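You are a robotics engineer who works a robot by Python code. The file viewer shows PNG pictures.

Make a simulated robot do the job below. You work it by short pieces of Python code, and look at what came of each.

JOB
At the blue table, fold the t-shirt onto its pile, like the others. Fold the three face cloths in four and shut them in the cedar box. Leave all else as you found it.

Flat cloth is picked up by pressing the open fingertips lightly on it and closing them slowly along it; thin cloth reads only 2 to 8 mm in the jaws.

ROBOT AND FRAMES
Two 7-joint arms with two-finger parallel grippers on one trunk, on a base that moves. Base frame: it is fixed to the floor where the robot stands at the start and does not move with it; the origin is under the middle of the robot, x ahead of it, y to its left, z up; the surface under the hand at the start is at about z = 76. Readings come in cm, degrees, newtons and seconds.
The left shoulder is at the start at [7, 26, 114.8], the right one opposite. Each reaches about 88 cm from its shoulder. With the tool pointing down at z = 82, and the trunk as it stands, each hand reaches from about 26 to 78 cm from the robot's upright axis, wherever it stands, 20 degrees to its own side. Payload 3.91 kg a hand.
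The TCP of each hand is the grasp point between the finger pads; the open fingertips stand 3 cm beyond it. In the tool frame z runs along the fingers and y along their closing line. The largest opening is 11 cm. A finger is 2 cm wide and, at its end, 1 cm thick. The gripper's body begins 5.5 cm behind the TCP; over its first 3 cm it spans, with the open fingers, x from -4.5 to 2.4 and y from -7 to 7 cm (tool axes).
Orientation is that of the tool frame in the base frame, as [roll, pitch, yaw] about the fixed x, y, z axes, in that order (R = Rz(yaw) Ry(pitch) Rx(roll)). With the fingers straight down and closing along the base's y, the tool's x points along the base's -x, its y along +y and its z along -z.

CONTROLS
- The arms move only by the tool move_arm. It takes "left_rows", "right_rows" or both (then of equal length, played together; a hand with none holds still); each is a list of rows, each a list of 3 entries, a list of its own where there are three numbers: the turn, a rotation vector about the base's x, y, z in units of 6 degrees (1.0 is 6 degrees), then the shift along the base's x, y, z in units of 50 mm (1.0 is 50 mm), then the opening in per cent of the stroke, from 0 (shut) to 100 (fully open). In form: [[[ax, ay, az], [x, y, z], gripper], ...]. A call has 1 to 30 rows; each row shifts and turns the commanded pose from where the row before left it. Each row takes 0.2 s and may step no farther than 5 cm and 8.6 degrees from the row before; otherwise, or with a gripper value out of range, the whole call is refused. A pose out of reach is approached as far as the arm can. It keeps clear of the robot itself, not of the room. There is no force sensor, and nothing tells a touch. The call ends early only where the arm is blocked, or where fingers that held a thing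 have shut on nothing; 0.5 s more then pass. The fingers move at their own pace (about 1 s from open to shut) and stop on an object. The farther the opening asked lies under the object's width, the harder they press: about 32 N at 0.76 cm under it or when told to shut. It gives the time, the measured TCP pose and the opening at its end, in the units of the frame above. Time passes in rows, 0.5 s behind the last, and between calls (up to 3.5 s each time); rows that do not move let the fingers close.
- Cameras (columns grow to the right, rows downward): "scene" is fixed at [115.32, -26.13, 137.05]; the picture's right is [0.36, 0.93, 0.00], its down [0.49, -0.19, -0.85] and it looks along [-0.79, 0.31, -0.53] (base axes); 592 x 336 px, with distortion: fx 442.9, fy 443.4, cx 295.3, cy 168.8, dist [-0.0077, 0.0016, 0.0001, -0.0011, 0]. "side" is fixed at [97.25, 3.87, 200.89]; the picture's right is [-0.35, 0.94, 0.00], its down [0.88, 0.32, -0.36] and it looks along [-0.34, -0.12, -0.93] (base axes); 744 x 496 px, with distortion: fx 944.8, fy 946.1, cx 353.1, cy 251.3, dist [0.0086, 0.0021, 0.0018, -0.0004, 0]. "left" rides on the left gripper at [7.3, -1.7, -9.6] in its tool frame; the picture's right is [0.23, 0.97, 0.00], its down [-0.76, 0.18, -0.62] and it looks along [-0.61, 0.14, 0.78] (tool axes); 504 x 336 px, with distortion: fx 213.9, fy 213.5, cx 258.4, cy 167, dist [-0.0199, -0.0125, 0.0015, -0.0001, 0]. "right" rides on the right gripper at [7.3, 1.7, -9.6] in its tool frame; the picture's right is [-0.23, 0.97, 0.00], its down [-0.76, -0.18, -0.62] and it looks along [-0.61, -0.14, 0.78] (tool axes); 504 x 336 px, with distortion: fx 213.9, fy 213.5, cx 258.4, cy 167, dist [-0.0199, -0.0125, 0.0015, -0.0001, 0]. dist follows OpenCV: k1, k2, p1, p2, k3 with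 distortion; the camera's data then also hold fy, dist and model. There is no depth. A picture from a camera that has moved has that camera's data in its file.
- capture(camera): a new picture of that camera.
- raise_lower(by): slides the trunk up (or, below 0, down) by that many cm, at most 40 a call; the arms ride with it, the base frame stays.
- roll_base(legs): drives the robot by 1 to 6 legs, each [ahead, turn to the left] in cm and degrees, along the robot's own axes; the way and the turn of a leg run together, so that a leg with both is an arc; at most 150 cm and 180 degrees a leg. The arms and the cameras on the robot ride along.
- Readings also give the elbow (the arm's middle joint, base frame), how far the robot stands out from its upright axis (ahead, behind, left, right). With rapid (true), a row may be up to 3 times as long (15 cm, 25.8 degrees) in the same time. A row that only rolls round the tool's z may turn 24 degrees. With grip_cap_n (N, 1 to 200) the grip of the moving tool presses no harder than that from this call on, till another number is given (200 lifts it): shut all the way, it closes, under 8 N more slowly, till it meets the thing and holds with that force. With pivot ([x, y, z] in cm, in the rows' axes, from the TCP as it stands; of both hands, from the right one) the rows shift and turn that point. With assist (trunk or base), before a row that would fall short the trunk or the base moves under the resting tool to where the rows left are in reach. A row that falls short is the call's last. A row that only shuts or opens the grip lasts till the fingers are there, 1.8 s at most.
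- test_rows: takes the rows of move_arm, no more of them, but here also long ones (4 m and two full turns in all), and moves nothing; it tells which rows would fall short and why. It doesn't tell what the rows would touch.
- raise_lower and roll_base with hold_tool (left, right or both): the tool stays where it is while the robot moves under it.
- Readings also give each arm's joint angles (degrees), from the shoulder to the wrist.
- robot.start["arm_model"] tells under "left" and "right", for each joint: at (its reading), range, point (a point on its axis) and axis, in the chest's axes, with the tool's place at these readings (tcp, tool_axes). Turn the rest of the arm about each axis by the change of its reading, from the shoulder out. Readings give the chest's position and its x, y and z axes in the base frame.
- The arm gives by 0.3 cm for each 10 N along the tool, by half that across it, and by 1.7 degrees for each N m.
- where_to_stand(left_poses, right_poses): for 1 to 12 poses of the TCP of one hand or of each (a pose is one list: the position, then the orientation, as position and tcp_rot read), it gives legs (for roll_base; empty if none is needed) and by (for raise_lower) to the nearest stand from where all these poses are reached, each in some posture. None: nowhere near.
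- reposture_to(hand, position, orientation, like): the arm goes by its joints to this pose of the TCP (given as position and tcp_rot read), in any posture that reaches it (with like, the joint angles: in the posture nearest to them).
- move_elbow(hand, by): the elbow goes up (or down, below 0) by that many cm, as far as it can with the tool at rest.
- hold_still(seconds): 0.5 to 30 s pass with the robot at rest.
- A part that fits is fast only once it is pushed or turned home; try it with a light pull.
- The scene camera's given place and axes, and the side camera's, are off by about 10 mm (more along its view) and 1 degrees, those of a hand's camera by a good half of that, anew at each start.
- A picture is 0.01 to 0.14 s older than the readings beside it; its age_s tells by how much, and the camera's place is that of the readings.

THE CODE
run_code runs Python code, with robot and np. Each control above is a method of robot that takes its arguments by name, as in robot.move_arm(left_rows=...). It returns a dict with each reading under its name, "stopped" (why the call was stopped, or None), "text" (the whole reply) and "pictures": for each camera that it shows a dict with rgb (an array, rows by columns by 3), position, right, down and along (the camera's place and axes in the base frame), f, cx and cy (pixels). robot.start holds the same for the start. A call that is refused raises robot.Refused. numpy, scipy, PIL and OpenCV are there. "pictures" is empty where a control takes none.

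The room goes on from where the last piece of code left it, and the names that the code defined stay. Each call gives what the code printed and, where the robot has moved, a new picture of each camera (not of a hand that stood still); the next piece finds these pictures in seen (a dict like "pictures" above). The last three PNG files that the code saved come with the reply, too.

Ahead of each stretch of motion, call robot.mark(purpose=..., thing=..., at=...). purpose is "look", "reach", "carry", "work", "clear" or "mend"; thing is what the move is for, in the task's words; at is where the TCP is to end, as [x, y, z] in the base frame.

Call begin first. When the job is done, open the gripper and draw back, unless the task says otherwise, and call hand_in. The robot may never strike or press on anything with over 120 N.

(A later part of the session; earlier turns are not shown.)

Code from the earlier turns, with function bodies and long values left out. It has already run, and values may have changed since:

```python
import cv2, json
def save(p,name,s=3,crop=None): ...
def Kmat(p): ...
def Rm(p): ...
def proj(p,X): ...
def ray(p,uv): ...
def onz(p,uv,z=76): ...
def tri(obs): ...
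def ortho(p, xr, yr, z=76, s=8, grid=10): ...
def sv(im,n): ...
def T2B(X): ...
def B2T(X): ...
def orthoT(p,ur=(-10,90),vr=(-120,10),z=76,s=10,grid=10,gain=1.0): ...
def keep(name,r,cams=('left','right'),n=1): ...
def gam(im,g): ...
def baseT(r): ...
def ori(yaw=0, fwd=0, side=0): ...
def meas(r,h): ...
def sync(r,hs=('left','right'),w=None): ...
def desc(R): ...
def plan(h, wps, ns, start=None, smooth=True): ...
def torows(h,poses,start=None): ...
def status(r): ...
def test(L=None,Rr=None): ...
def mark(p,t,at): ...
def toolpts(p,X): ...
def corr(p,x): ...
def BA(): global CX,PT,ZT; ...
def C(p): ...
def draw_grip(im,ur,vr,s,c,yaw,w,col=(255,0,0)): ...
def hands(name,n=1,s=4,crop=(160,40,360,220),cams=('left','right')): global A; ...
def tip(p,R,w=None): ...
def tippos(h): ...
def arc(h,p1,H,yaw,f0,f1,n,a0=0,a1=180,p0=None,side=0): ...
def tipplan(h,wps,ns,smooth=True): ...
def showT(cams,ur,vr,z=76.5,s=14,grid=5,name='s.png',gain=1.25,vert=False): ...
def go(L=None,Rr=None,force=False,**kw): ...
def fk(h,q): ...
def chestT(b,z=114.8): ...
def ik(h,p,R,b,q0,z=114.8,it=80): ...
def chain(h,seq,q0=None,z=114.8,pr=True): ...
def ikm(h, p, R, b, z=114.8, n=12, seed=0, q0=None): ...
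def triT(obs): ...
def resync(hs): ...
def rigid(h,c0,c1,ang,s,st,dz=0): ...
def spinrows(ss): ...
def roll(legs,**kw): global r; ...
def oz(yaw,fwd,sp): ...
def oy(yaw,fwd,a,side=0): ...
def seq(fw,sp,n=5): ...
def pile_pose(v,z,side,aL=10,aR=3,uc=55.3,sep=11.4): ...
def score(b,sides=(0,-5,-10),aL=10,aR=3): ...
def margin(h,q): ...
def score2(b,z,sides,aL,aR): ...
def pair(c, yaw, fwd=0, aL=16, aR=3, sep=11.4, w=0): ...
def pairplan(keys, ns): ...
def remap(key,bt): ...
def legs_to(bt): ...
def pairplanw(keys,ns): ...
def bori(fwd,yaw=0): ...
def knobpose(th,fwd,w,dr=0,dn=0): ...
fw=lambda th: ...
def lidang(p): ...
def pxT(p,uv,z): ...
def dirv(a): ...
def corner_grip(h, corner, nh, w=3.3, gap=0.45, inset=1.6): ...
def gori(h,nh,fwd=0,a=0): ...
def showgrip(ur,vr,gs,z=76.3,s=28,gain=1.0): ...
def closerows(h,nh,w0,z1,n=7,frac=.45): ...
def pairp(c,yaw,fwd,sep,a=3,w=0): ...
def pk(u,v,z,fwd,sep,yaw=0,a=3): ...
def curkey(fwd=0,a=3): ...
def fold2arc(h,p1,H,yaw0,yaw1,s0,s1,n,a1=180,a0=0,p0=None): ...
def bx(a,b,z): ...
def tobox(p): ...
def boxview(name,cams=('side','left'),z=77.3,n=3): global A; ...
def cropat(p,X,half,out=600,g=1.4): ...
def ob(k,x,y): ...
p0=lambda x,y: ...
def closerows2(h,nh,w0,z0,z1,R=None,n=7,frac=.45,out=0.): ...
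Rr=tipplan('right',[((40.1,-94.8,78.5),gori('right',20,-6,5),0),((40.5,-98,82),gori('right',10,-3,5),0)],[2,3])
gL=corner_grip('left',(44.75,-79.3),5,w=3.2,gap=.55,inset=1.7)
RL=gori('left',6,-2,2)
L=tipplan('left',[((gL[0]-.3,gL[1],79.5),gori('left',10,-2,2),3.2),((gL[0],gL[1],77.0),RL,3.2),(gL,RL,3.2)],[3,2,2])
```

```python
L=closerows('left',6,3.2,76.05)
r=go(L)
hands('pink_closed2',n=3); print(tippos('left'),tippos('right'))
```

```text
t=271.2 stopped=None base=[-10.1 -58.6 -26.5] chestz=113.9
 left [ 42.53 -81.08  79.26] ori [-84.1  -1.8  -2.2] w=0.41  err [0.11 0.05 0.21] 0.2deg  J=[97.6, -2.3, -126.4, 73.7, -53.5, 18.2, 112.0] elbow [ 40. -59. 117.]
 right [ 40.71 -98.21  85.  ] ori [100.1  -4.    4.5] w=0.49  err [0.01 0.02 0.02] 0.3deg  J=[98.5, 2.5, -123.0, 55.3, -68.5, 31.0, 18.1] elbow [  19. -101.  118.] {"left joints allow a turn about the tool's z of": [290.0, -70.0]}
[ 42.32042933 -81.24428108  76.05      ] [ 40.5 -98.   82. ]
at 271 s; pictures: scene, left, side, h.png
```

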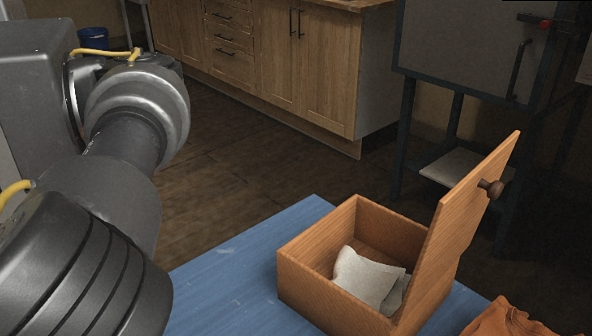

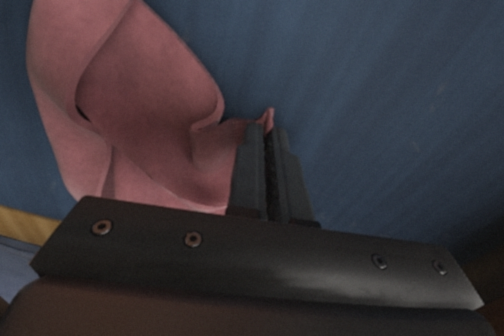

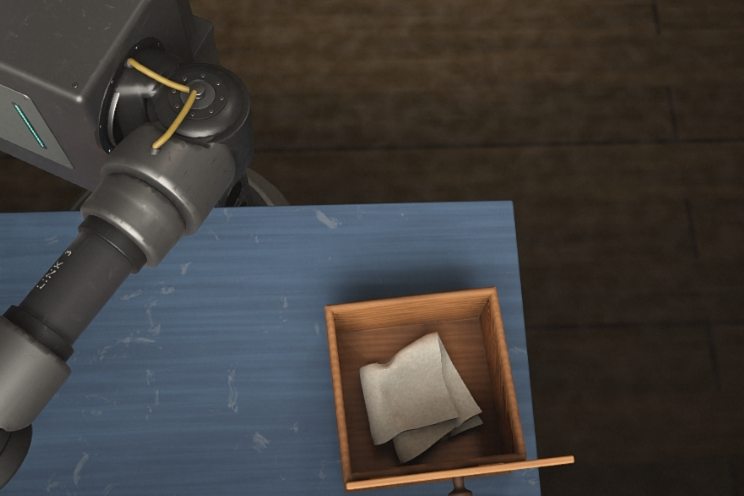

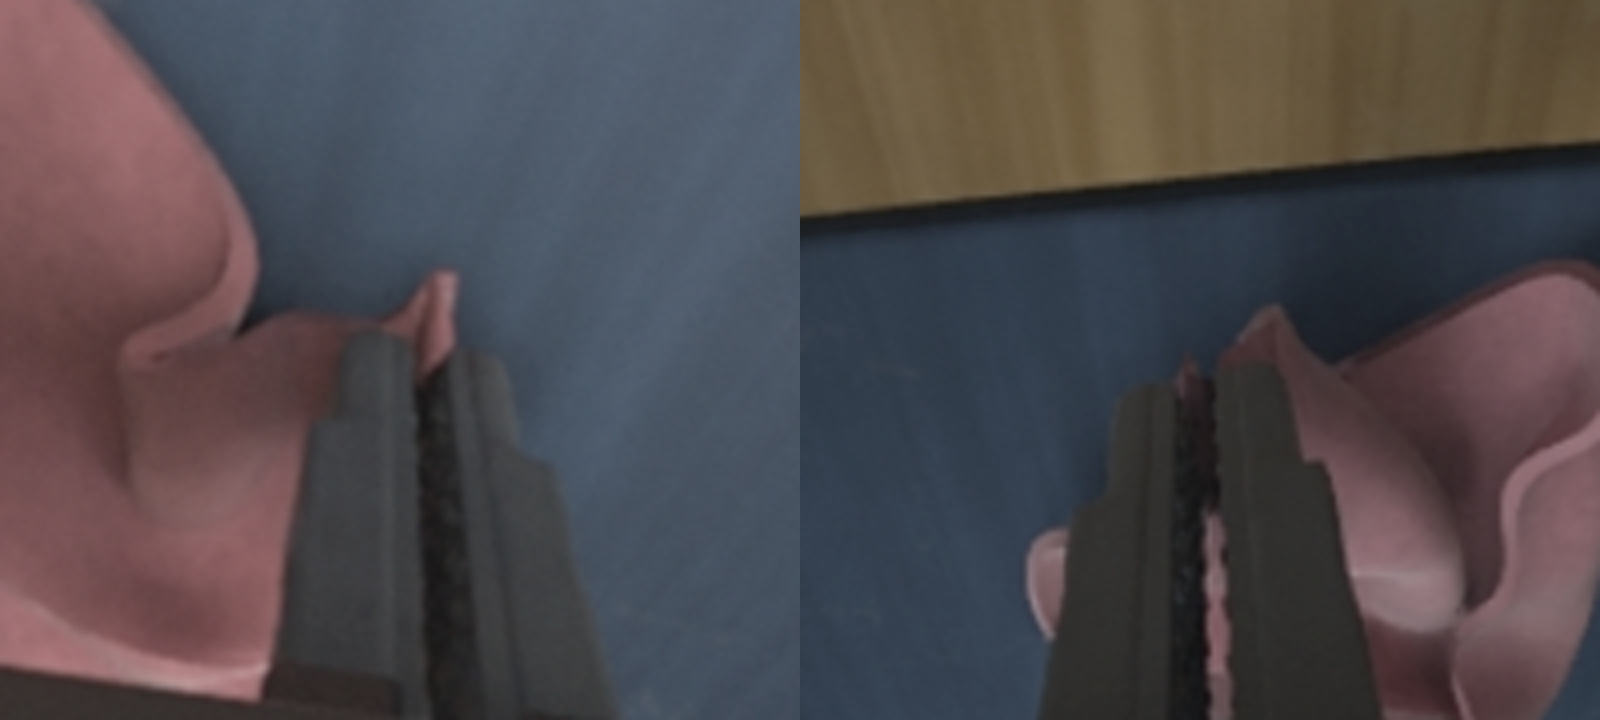

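```python
mark('carry','pink face cloth',(41,-52,108))
k1=pairp((42,-88,88),-8,0,18.5); k2=pairp((43.3,-84,98),-18,0,19.8); k3=pairp((44.5,-81,105),-26,2,20.6)
L=tipplan('left',[((42.3,-80.6,80),None,0),k1[0],k2[0],k3[0]],[2,3,4,4])
Rr=tipplan('right',[((40.6,-97.8,83.5),None,0),k1[1],k2[1],k3[1]],[2,3,4,4])
r=go(L,Rr)
hands('pink_hang',n=2,s=2.2,crop=(80,0,440,260))
```

```text
t=274.3 stopped=None base=[-10.1 -58.6 -26.5] chestz=113.9
 left [ 48.97 -71.45 107.95] ori [-115.9    0.4   -3.5] w=0.38  err [-0.02  0.11 -0.04] 0.2deg  J=[130.6, 11.2, -127.6, 82.9, -62.8, 42.0, 70.6] elbow [ 37. -47. 137.]
 right [ 39.81 -90.3  108.02] ori [64.3  3.   1.9] w=0.49  err [-0.02  0.05  0.03] 0.2deg  J=[125.8, 0.7, -119.2, 71.8, -70.6, 42.0, 69.6] elbow [ 14. -97. 135.] {"left joints allow a turn about the tool's z of": [250.0, -110.0], "right joints allow a turn about the tool's z of": [110.0, -260.0]}
at 274 s; pictures: scene, right, left, side, h.png
```

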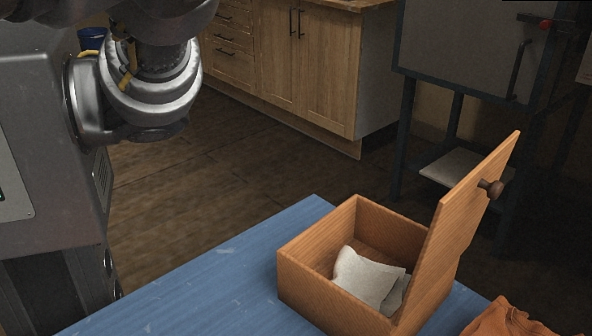

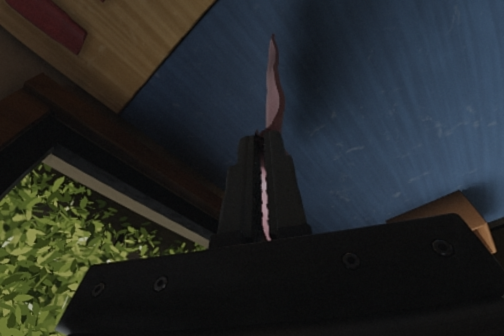

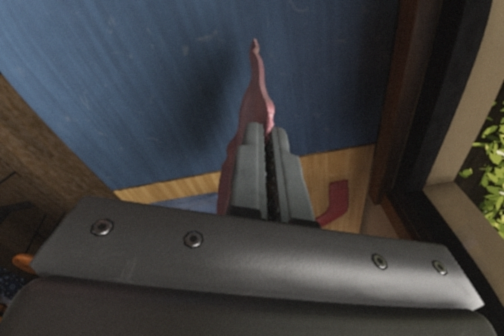

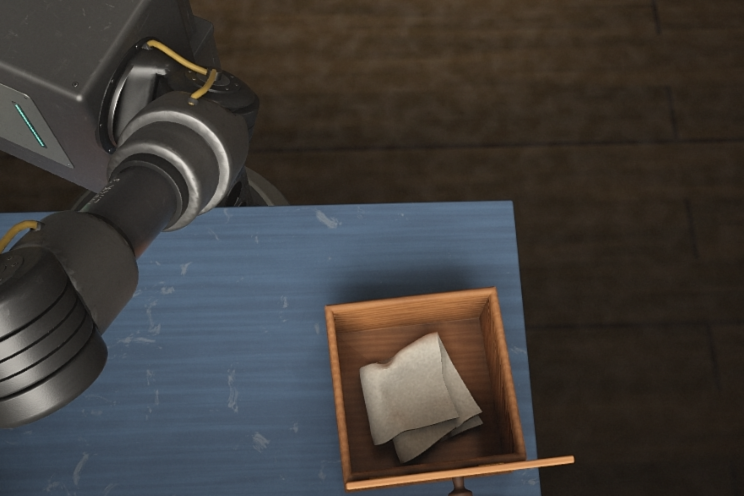

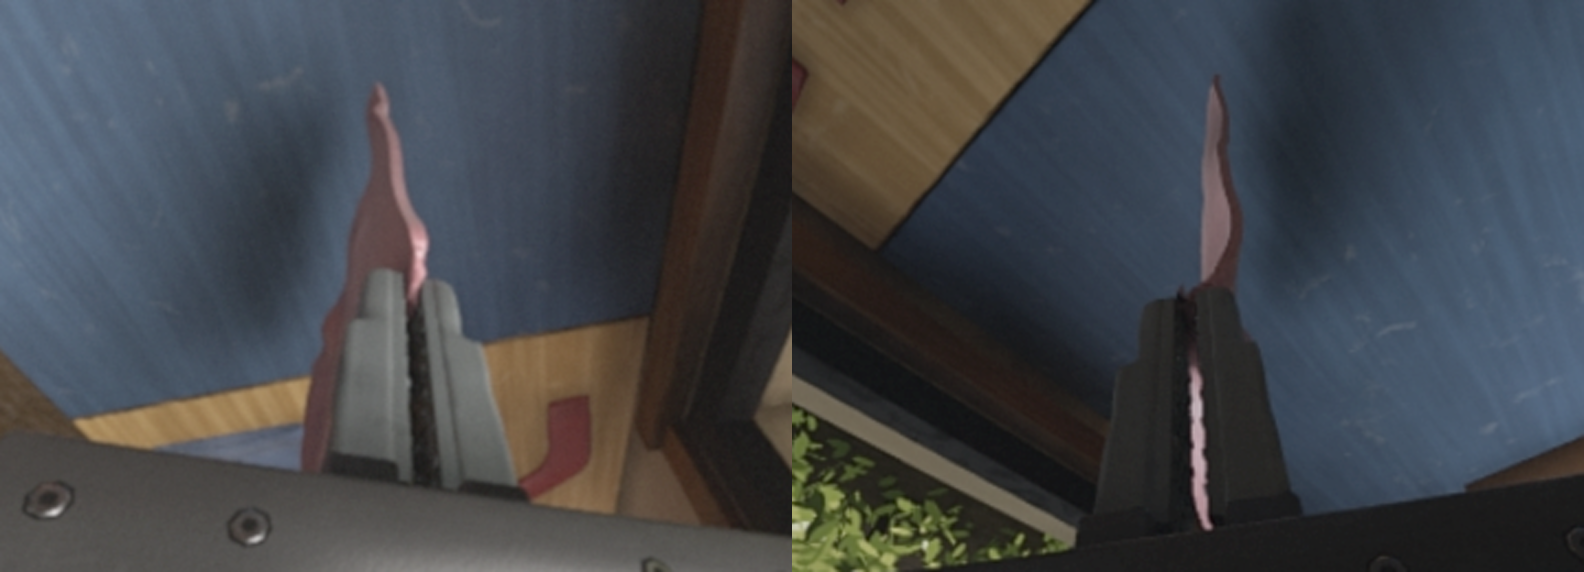

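```python
roll([[-9.5,26]])
print(tippos('left'),tippos('right'),curkey())
A=keep('pink_hang2',r,cams=('left','right','side','scene'),n=2)
im=[cv2.resize(gam(A[c]['rgb'],1.3)[0:260,80:440],None,fx=2.2,fy=2.2,interpolation=cv2.INTER_CUBIC) for c in('left','right')]
sv(np.hstack(im),'h.png')
```

```text
t=280.2 stopped=None base=[-19.3 -56.7   0. ] chestz=113.9
 left [ 39.3  -41.7  107.88] ori [-89.5   1.9  -3. ] w=0.38  err [0. 0. 0.] 0.0deg  J=[130.5, 11.2, -127.5, 82.8, -62.9, 41.9, 70.5] elbow [ 18. -26. 137.]
 right [ 39.41 -62.62 107.92] ori [90.6  1.9  3. ] w=0.49  err [0. 0. 0.] 0.0deg  J=[125.8, 0.7, -119.1, 71.9, -70.7, 41.8, 69.8] elbow [ 19. -80. 135.] 
[ 39.39992279 -41.86095238 104.88575849] [ 39.50707723 -62.45775088 104.92575849] [np.float64(39.4535000107967), np.float64(-52.159351629909764), np.float64(104.90575848753116), np.float64(0.2980774779560516), 0, 3, 3, np.float64(20.597077237504017)]
at 280 s; pictures: scene, right, left, side, h.png
```

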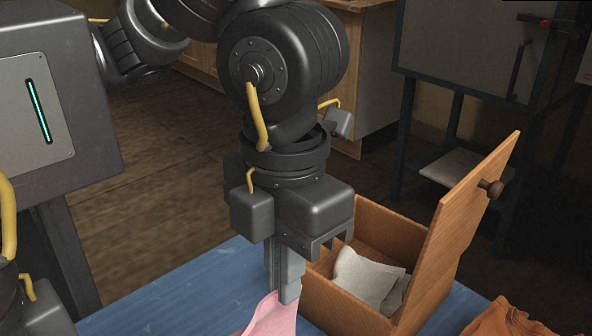

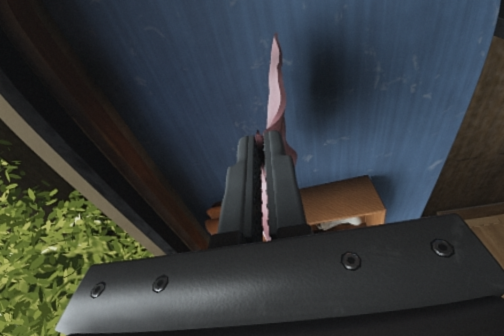

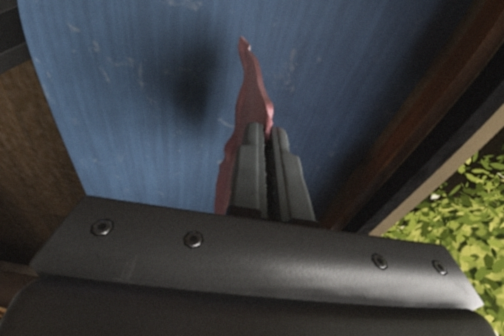

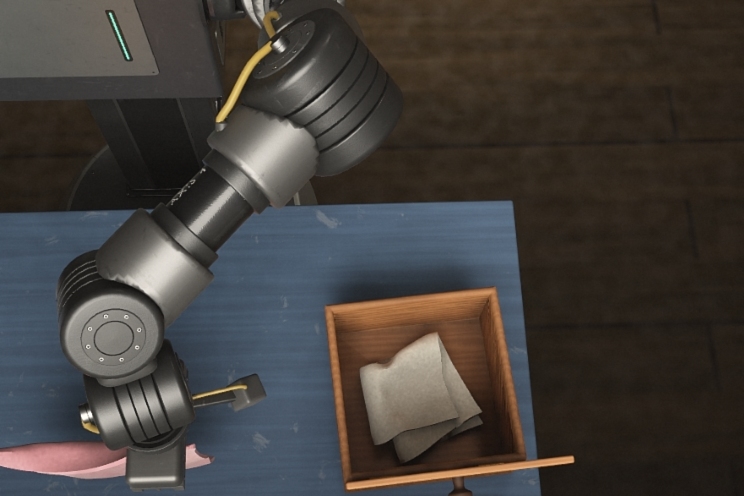

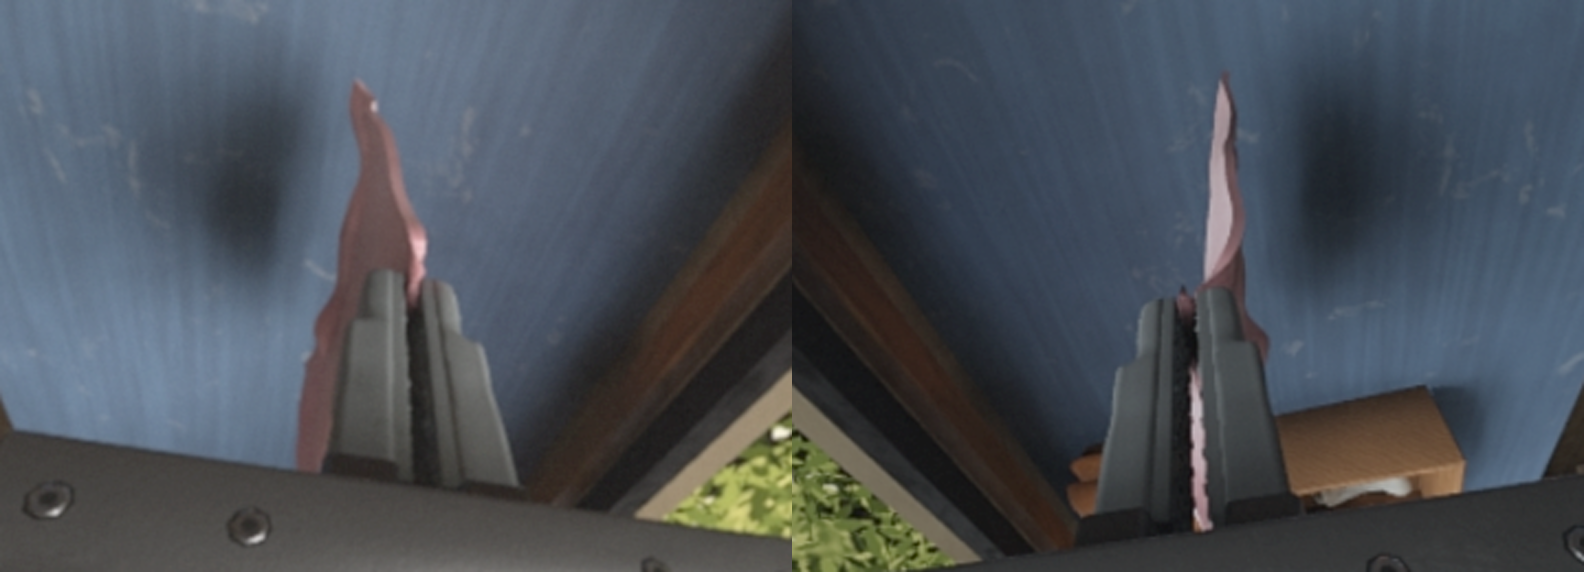

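```python
mark('work','pink face cloth',(35,-52,80.5))
k0=curkey(2)
L,Rr=pairplan([k0,pk(39.8,-52,100.3,4,21.4),pk(37.3,-52,96.3,10,21.5),pk(31.3,-52,90.3,12,21.5),pk(26.3,-52,87,5,21.5)],[3,3,4,3])
r=go(L,Rr)
A=keep('pink_f1a',r,cams=('left','right','side'),n=2)
showT(['side','left','right'],(20,45),(-69,-36),z=76.3,s=19,grid=2,name='s.png',gain=1.1)
```

```text
t=283.4 stopped=None base=[-19.3 -56.7   0. ] chestz=114.0
 left [ 25.92 -41.11  90.03] ori [-90.1   5.2  -3.1] w=0.38  err [-0.12 -0.02  0.05] 0.2deg  J=[117.1, 20.2, -125.0, 123.5, -53.5, 2.8, 98.0] elbow [ 21. -20. 129.]
 right [ 25.97 -62.86  89.98] ori [90.   5.   3.1] w=0.49  err [-0.07  0.05 -0.  ] 0.2deg  J=[110.6, 9.1, -113.5, 115.3, -61.7, 4.5, 104.5] elbow [ 23. -86. 126.] {"left joints allow a turn about the tool's z of": [270.0, -70.0], "right joints allow a turn about the tool's z of": [70.0, -280.0]}
at 283 s; pictures: scene, right, left, side, s.png
```

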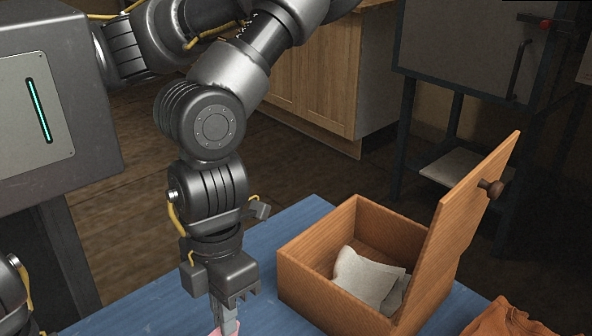

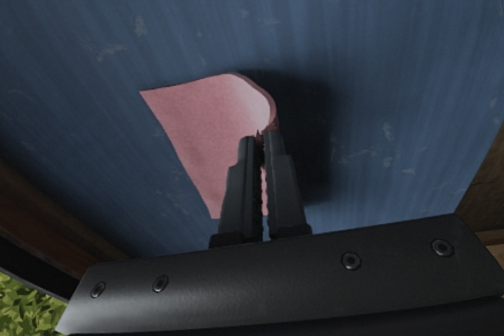

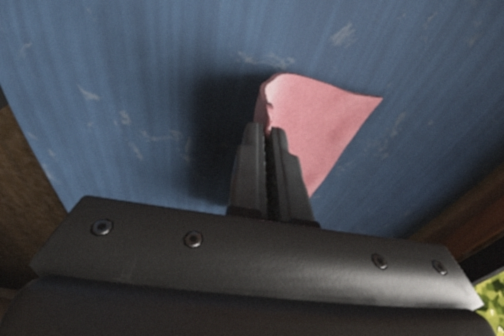

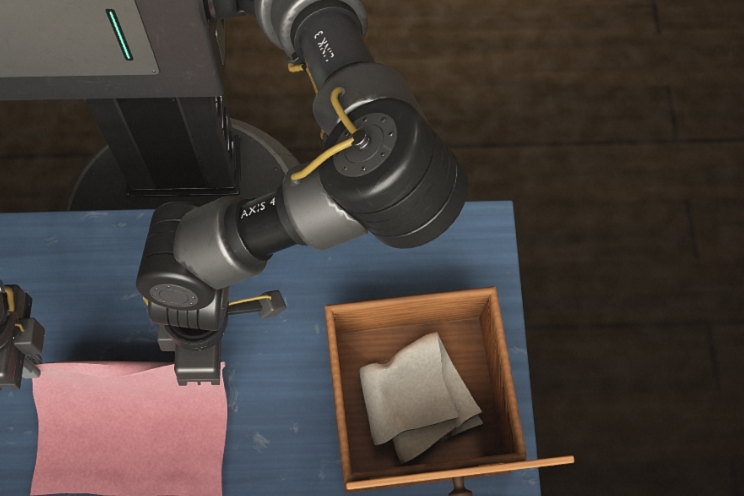

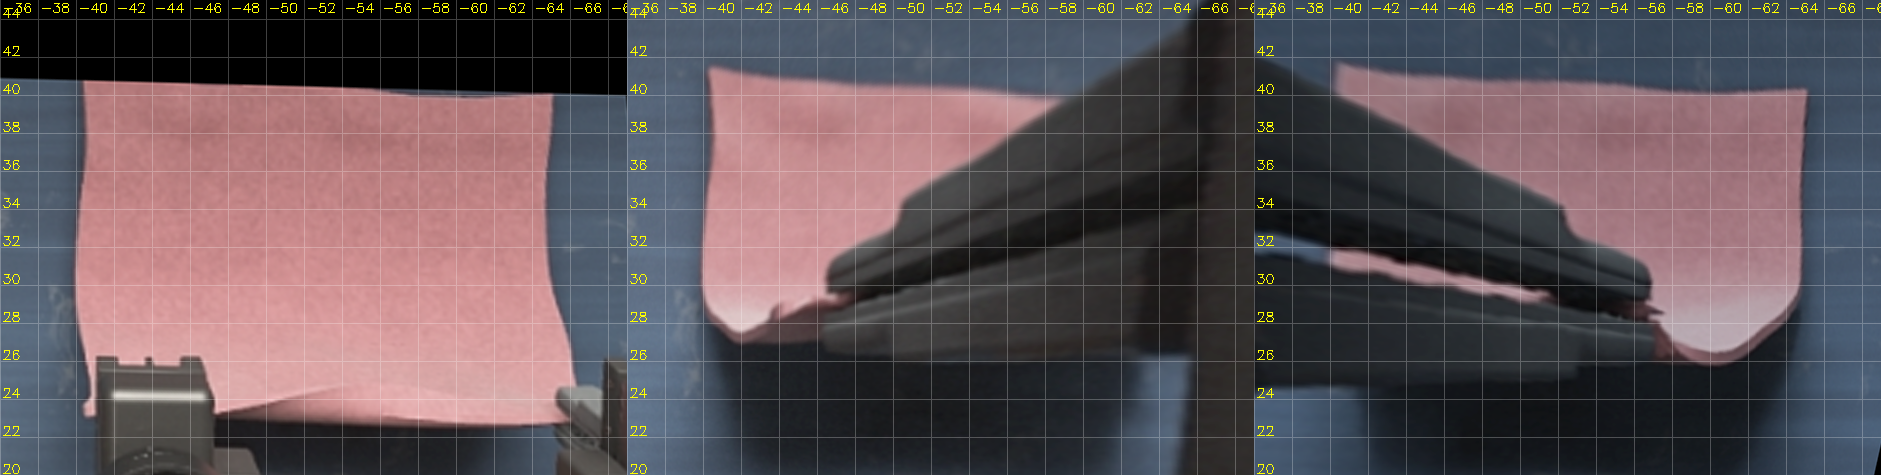

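```python
k0=curkey(5)
L,Rr=pairplan([k0,pk(31,-52.4,85.3,-8,21.5,-1),pk(35.2,-52.75,81,-17,21.6,-2),pk(37.05,-52.85,77.6,-20,21.6,-2.4)],[3,3,3])
r=go(L,Rr)
A=keep('pink_f1b',r,cams=('left','right','side'),n=2)
showT(['side','left','right'],(24,46),(-69,-36),z=76.6,s=19,grid=2,name='s.png',gain=1.1)
```

```text
t=285.7 stopped=None base=[-19.3 -56.7   0. ] chestz=114.0
 left [ 38.49 -42.    80.37] ori [-91.7 -20.   -2.4] w=0.36  err [-0.04 -0.05 -0.05] 0.2deg  J=[95.5, 1.4, -133.9, 56.0, -64.8, 46.0, 53.4] elbow [ 26. -32. 116.]
 right [ 37.61 -63.77  80.39] ori [ 87.1 -19.9   4.1] w=0.49  err [-0.    0.07 -0.03] 0.2deg  J=[95.0, -5.7, -133.1, 53.6, -61.5, 48.1, 65.2] elbow [ 25. -77. 115.] {"left joints allow a turn about the tool's z of": [240.0, -130.0], "right joints allow a turn about the tool's z of": [120.0, -250.0]}
at 286 s; pictures: scene, right, left, side, s.png
```

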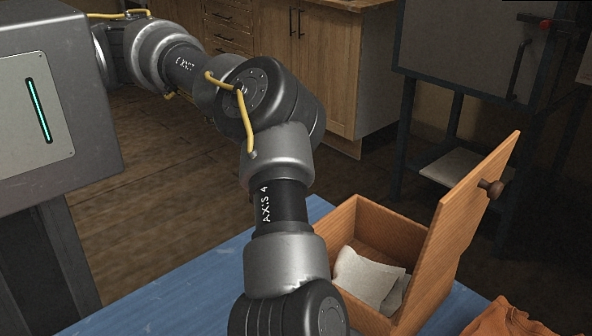

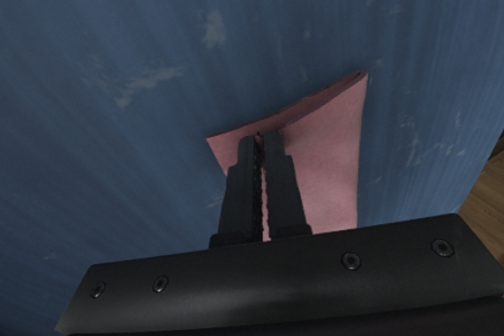

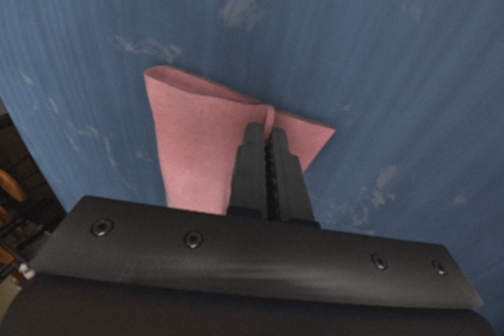

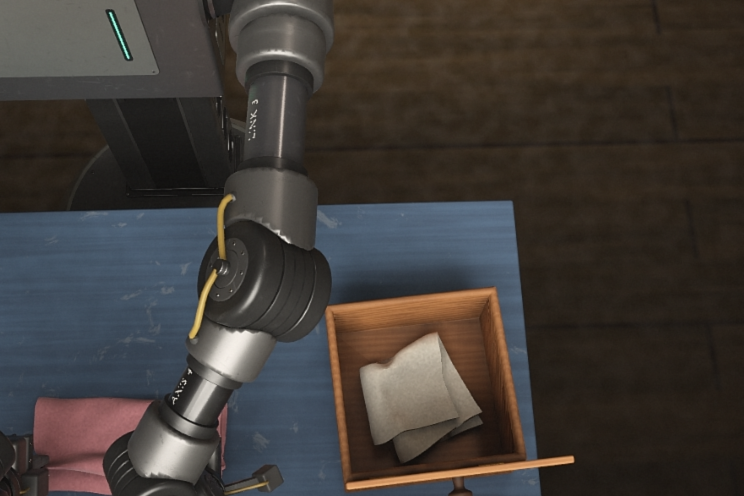

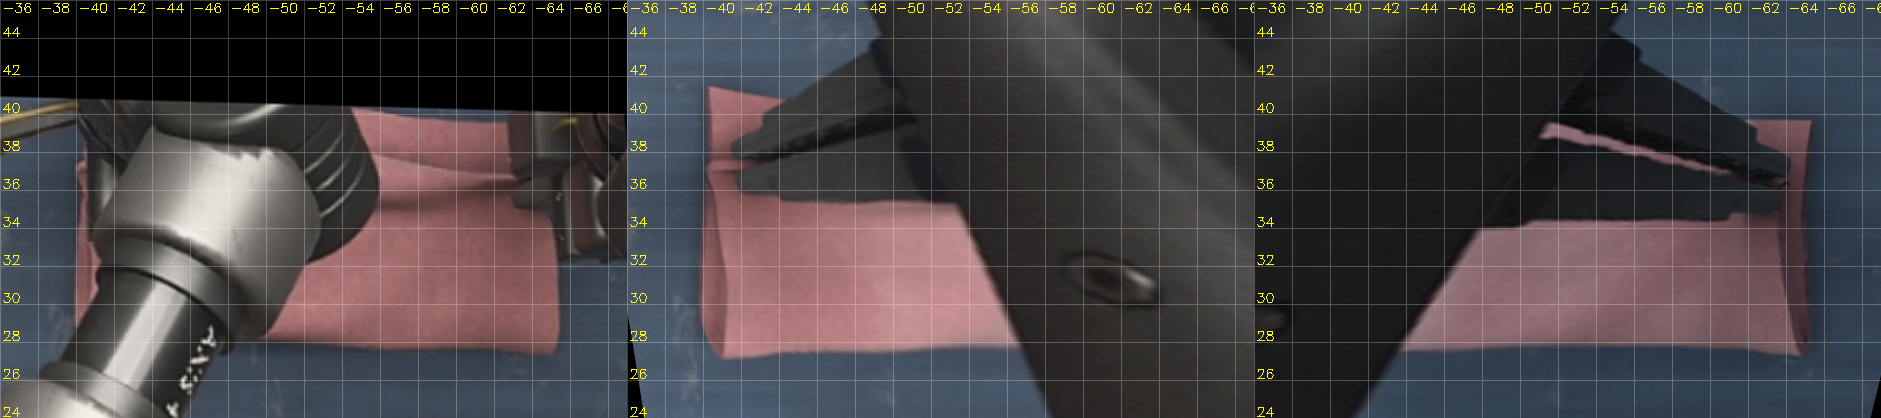

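```python
mark('clear','pink face cloth',(40,-52.8,86))
k0=curkey(-20)+[0]
L,Rr=pairplanw([k0,pk(37.35,-52.85,77.8,-20,21.6,-2.8)+[1.6],pk(38.6,-52.85,79.2,-17,21.6,-3.6)+[2.6],pk(39.6,-52.85,82.5,-10,21.6,-3.6)+[3.0]],[2,2,2])
L2=[tip(*x) for x in plan('left',[((38,-47,86),ori(-66,-3,0),3.2),((35.5,-55,85.5),ori(-32,0,4),3.4),((34.2,-61.5,83),ori(-4,0,7),3.6)],[4,5,4],start=(L[-1][0]+3*L[-1][1].apply([0,0,1]),L[-1][1],3.0))]
R2=[tip(*x) for x in plan('right',[((36,-74,87),ori(90,-3,0),3.2),((31,-86,89),ori(90,0,0),3.2),((28,-91,89),ori(90,0,0),3.2)],[4,5,4],start=(Rr[-1][0]+3*Rr[-1][1].apply([0,0,1]),Rr[-1][1],3.0))]
r=go(L,Rr)
mark('reach','pink face cloth',(34,-64,79))
r=go(L2,R2)
A=keep('pink_f1c',r,cams=('left','right','side'),n=3)
showT(['side','left','right'],(24,46),(-69,-36),z=76.4,s=19,grid=2,name='s.png',gain=1.1)
```

```text
t=288.0 stopped=None base=[-19.3 -56.7   0. ] chestz=114.0
 left [ 40.68 -41.93  85.45] ori [-93.4 -10.3  -2.2] w=2.86  err [-0.12  0.01 -0.  ] 0.3deg  J=[102.0, 6.4, -127.5, 65.6, -64.4, 35.3, 56.8] elbow [ 25. -29. 120.]
 right [ 39.33 -63.78  85.48] ori [86.2 -9.5  3.7] w=2.86  err [-0.1   0.04  0.03] 0.3deg  J=[101.5, -0.1, -124.7, 65.5, -62.4, 34.5, 71.7] elbow [ 25. -80. 120.] {"left joints allow a turn about the tool's z of": [240.0, -120.0], "right joints allow a turn about the tool's z of": [110.0, -260.0]}
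t=291.5 stopped=None base=[-19.3 -56.7   0. ] chestz=114.0
 left [ 34.08 -61.89  86.04] ori [-4.1  0.1  7.1] w=3.47  err [-0.12 -0.02  0.06] 0.2deg  J=[99.7, -18.1, -115.1, 61.6, -76.6, 20.0, 165.0] elbow [ 22. -45. 119.]
 right [ 27.89 -91.    92.  ] ori [90.1 -0.1  0.1] w=3.17  err [-0.11  0.    0.  ] 0.2deg  J=[119.6, 45.5, -126.9, 115.3, -68.1, 12.3, 65.3] elbow [  13. -108.  126.] {"left joints allow a turn about the tool's z of": [120.0, -10.0], "right joints allow a turn about the tool's z of": [100.0, -240.0]}
at 292 s; pictures: scene, right, left, side, s.png
```

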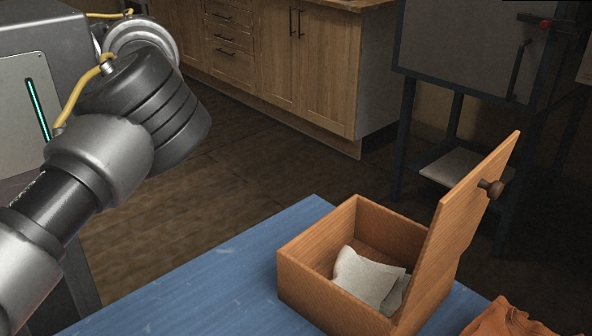

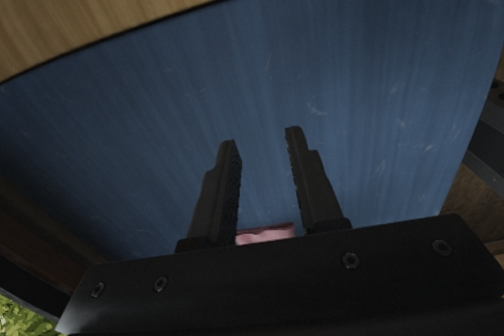

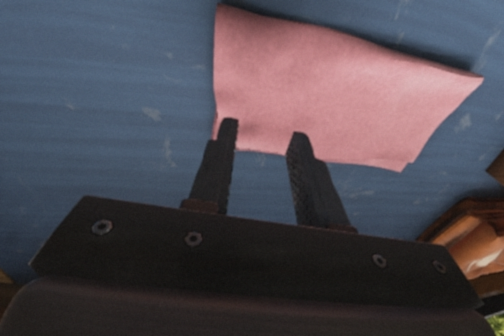

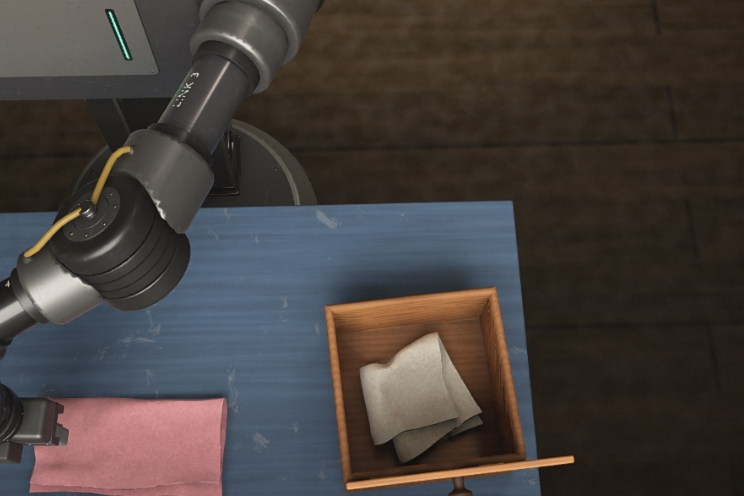

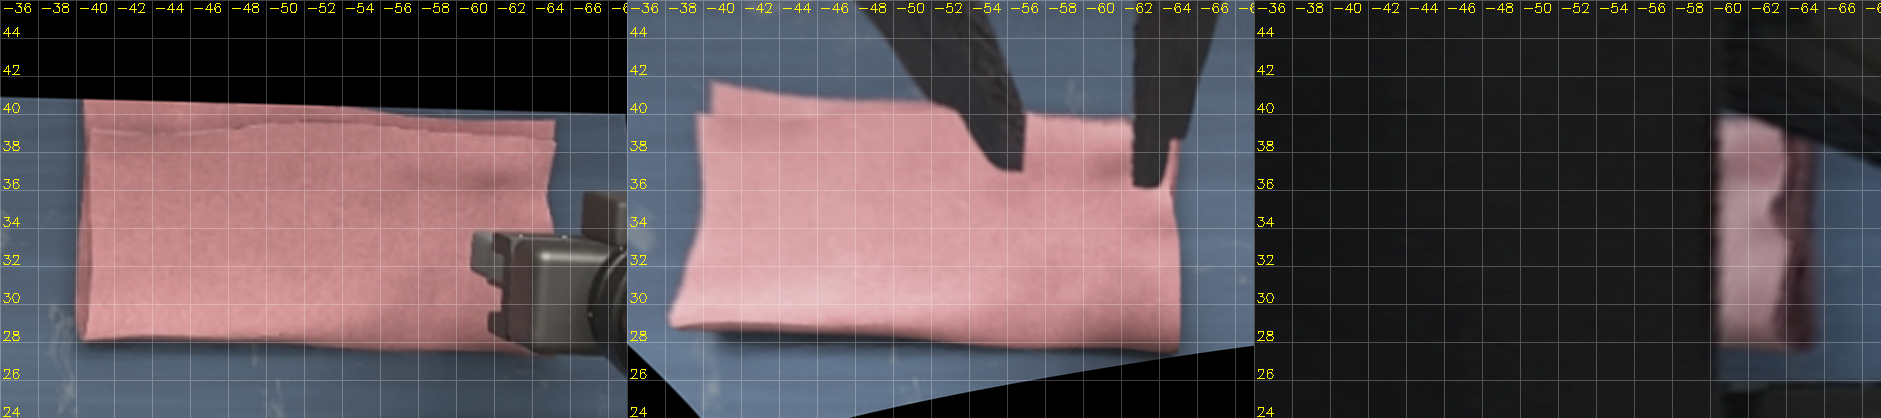

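```python
g=np.array([33.5,-63.7,76.1]); Rg=ori(-3,0,7)
L=tipplan('left',[((33.6,-63.5,79.3),Rg,3.6),((33.5,-63.7,77.0),Rg,3.6),(g,Rg,3.6)],[2,2,2])
r=go(L)
hands('pink_p2',n=2,cams=('left',))
```

```text
t=293.0 stopped=None base=[-19.3 -56.7   0. ] chestz=114.0
 left [ 33.4  -64.1   79.29] ori [-2.7 -0.1  7.3] w=3.47  err [-0.1  -0.03  0.21] 0.4deg  J=[91.2, -23.7, -119.8, 51.5, -73.6, 17.8, 164.0] elbow [ 21. -48. 113.]
 right [ 27.84 -90.98  92.04] ori [90.1 -0.1  0.1] w=3.17  err [-0.16  0.02  0.04] 0.2deg  J=[119.6, 45.5, -126.9, 115.3, -68.1, 12.3, 65.3] elbow [  13. -108.  126.] {"left joints allow a turn about the tool's z of": [340.0, -10.0]}
at 293 s; pictures: scene, left, side, h.png
```

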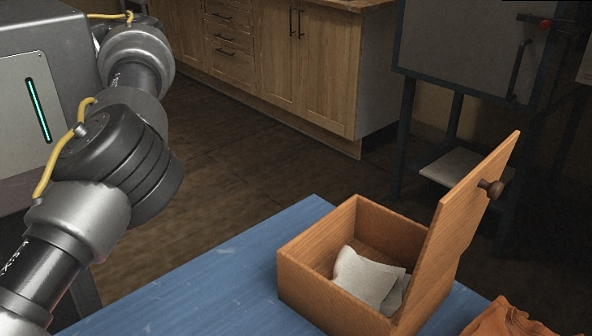

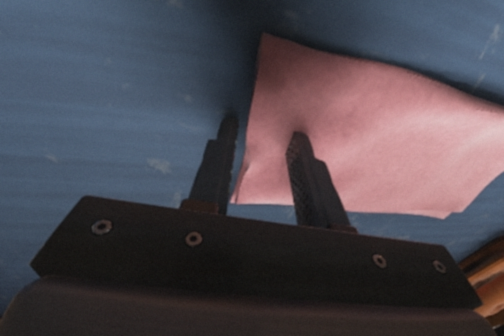

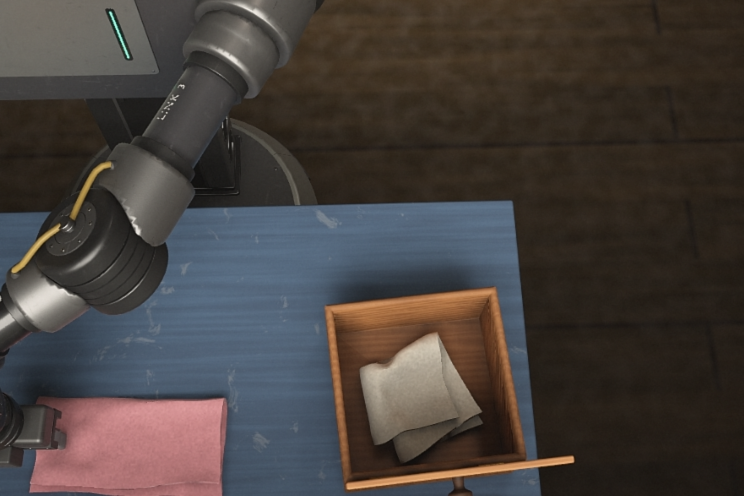

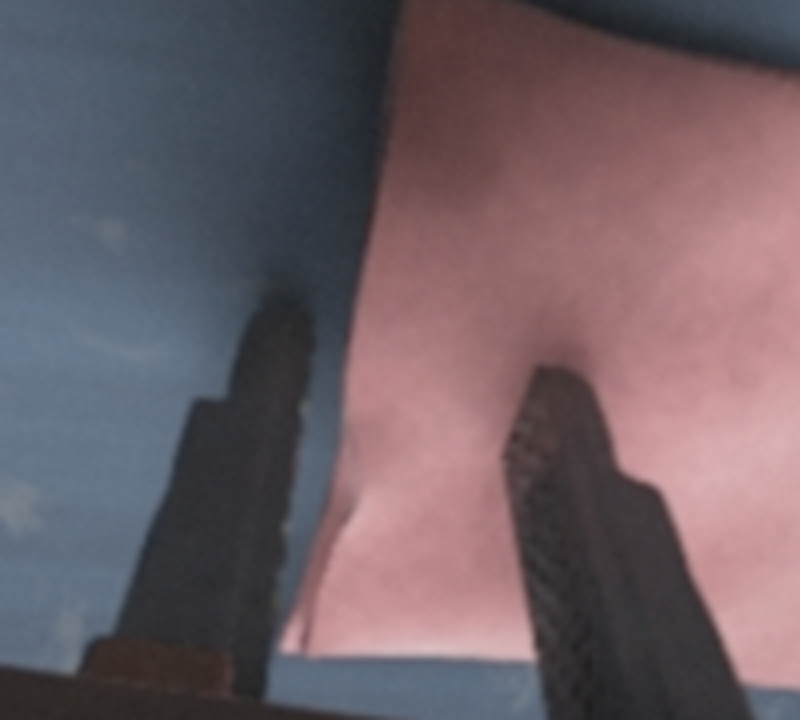

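```python
L=closerows('left',-93,3.6,76.2)
r=go(L)
hands('pink_p2c',n=2,cams=('left',)); print(tippos('left'))
```

```text
t=295.0 stopped=None base=[-19.3 -56.7   0. ] chestz=114.0
 left [ 33.43 -62.64  79.46] ori [-3.2  0.2  7. ] w=0.94  err [-0.16 -0.19  0.28] 0.3deg  J=[91.8, -20.2, -117.9, 56.8, -73.6, 15.2, 165.1] elbow [ 22. -46. 114.]
 right [ 27.82 -90.99  92.03] ori [90.1 -0.1  0.1] w=3.17  err [-0.18  0.01  0.03] 0.2deg  J=[119.6, 45.5, -126.9, 115.3, -68.1, 12.3, 65.3] elbow [  13. -108.  126.] {"left joints allow a turn about the tool's z of": [350.0, -10.0]}
[ 33.58478425 -62.08222015  76.2       ]
at 295 s; pictures: scene, left, side, h.png
```

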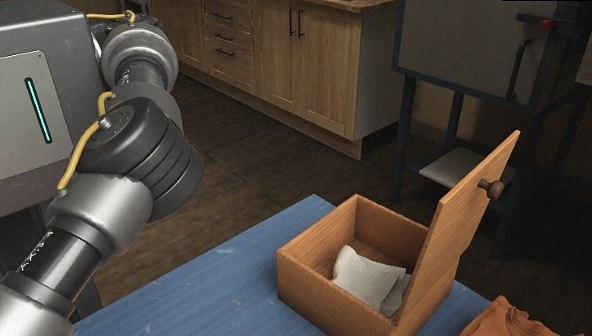

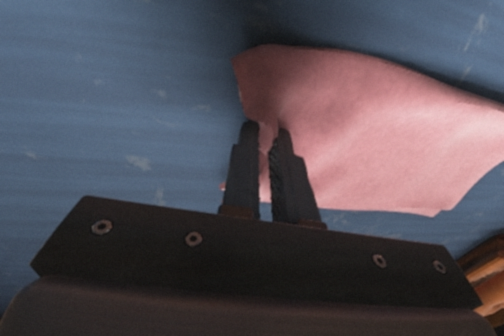

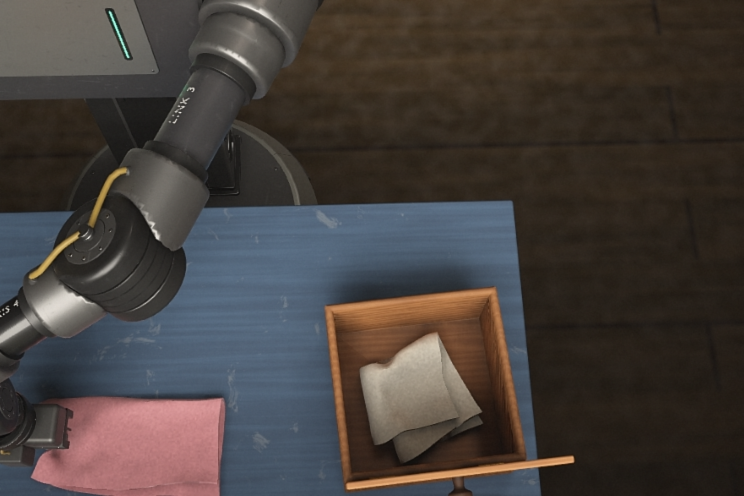

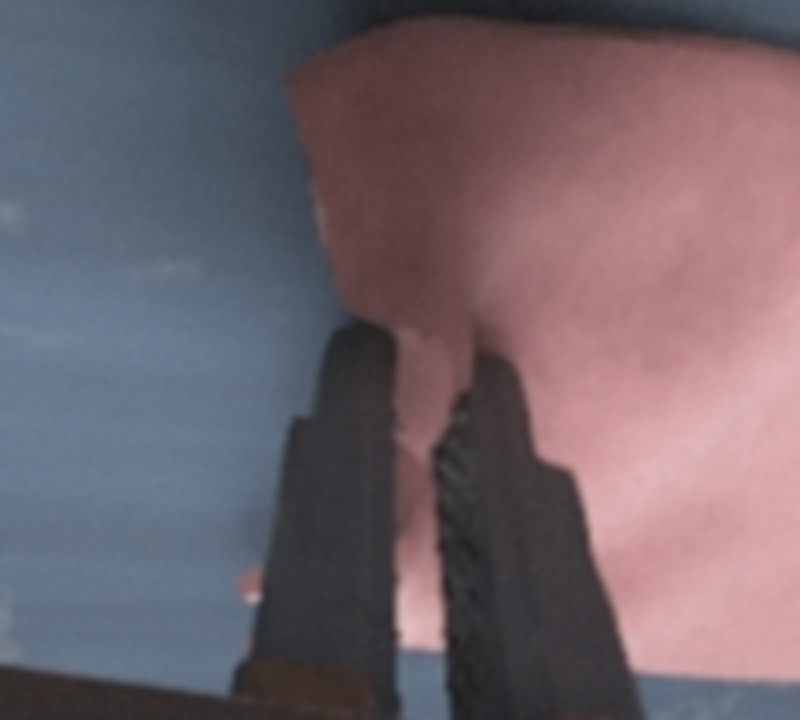

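```python
P0=tippos('left').copy()
L=fold2arc('left',(34.1,-43.2,77.8),7.8,-3,-2,7,-30,14,a1=160,p0=P0)
mark('work','pink face cloth',(34.1,-41.4,80.4))
r=go(L); print(tippos('left'))
A=keep('pfold2a',r,cams=('side','left'),n=2)
im1=cv2.resize(gam(A['left']['rgb'],1.0)[0:220,150:400],None,fx=3.5,fy=3.5,interpolation=cv2.INTER_CUBIC)
o=orthoT(C(A['side']),(22,44),(-60,-34),z=76.8,s=35,grid=2,gain=1.1)
sv(np.hstack([im1,o[:770]]),'z1.png')
```

```text
t=298.2 stopped=None base=[-19.3 -56.7   0. ] chestz=114.0
 left [ 34.01 -42.45  83.08] ori [ -2.3  -0.  -25.7] w=0.95  err [-0.08  0.01 -0.04] 0.3deg  J=[90.2, 33.6, -104.8, 99.0, -51.9, 8.5, 154.3] elbow [ 21. -12. 113.]
 right [ 27.89 -90.9   92.04] ori [90.1 -0.1  0.1] w=3.17  err [-0.11  0.1   0.04] 0.2deg  J=[119.7, 45.5, -126.8, 115.3, -68.1, 12.4, 65.3] elbow [  13. -108.  126.] {"left joints allow a turn about the tool's z of": [340.0, -20.0]}
[ 34.08446434 -43.76936861  80.41951121]
at 298 s; pictures: scene, left, side, z1.png
```

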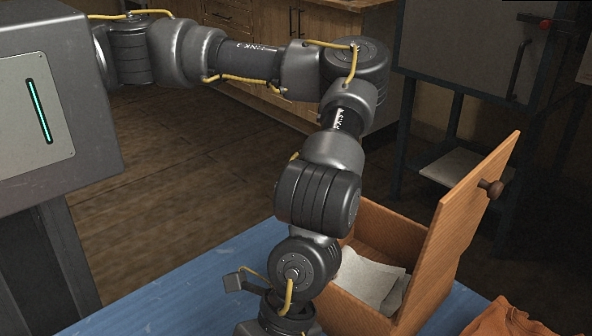

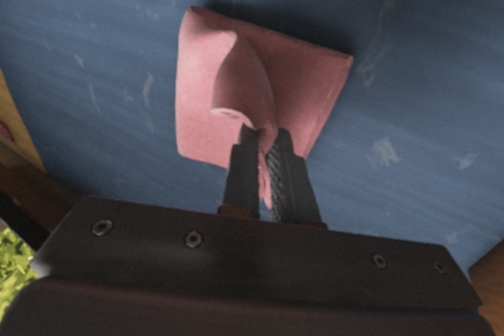

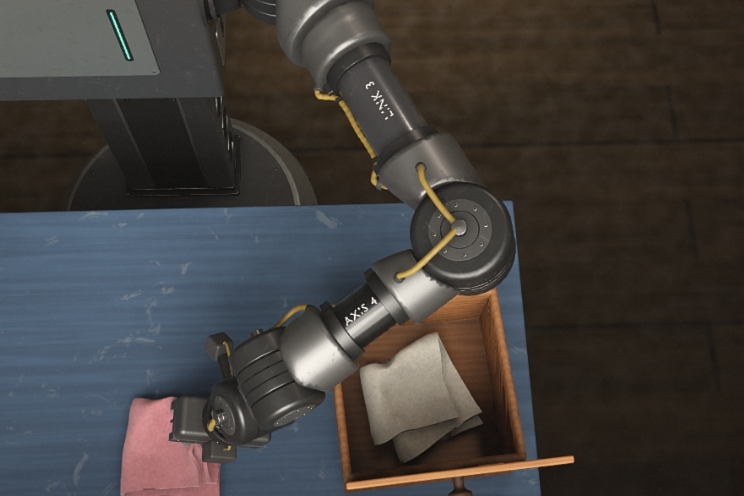

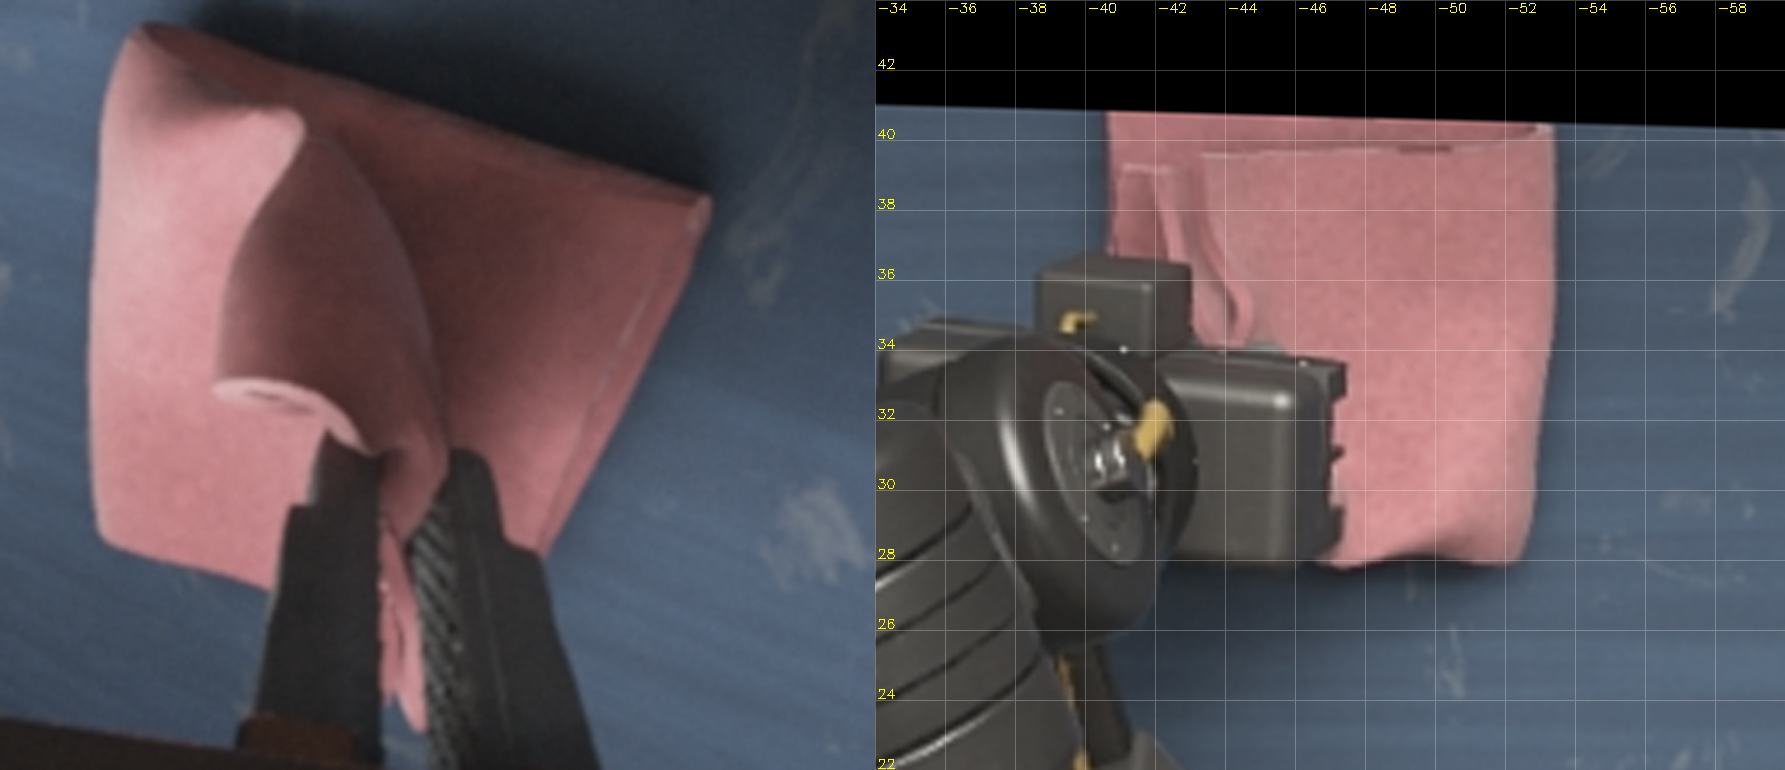

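```python
L=tipplan('left',[((34.1,-43.2,78.1),ori(-2,0,-36),0)],[3],smooth=False)
r=go(L)
mark('clear','pink face cloth',(34.1,-41.5,85))
L=tipplan('left',[((34.1,-42.8,78.2),ori(-2,0,-36),1.8),((34.1,-41.0,78.9),ori(-2,0,-30),2.7),((34.1,-39.4,80.2),ori(-2,0,-18),3.2),((34.1,-41.5,83.3),ori(-2,0,0),3.8)],[2,3,2,3])
r=go(L); print(tippos('left'))
A=keep('pfold2b',r,cams=('side','left'),n=3)
showT(['side','left'],(22,46),(-60,-34),z=77,s=30,grid=2,name='s2.png',gain=1.0)
```

```text
t=299.3 stopped=None base=[-19.3 -56.7   0. ] chestz=114.0
 left [ 33.99 -41.43  80.52] ori [ -1.9  -0.  -35.9] w=0.97  err [-0.11  0.   -0.01] 0.1deg  J=[83.2, 39.1, -103.0, 96.7, -43.1, 12.3, 146.7] elbow [ 19.  -9. 110.]
 right [ 27.9  -90.93  92.02] ori [90.1 -0.1  0.1] w=3.17  err [-0.1   0.07  0.02] 0.2deg  J=[119.7, 45.5, -126.8, 115.3, -68.1, 12.4, 65.3] elbow [  13. -108.  126.] {"left joints allow a turn about the tool's z of": [330.0, -30.0]}
t=301.7 stopped=None base=[-19.3 -56.7   0. ] chestz=113.9
 left [ 33.93 -41.62  86.3 ] ori [-1.9  0.2 -0.1] w=3.78  err [-0.17 -0.12  0.  ] 0.2deg  J=[100.4, 19.1, -110.0, 96.7, -72.3, 7.7, 165.4] elbow [ 24. -21. 120.]
 right [ 27.88 -91.05  91.97] ori [90.1 -0.1  0.1] w=3.17  err [-0.12 -0.05 -0.03] 0.2deg  J=[119.8, 45.5, -126.8, 115.3, -68.2, 12.5, 65.3] elbow [  13. -108.  126.] {"left joints allow a turn about the tool's z of": [350.0, -10.0]}
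[ 34.1 -41.5  83.3]
at 302 s; pictures: scene, left, side, s2.png
```

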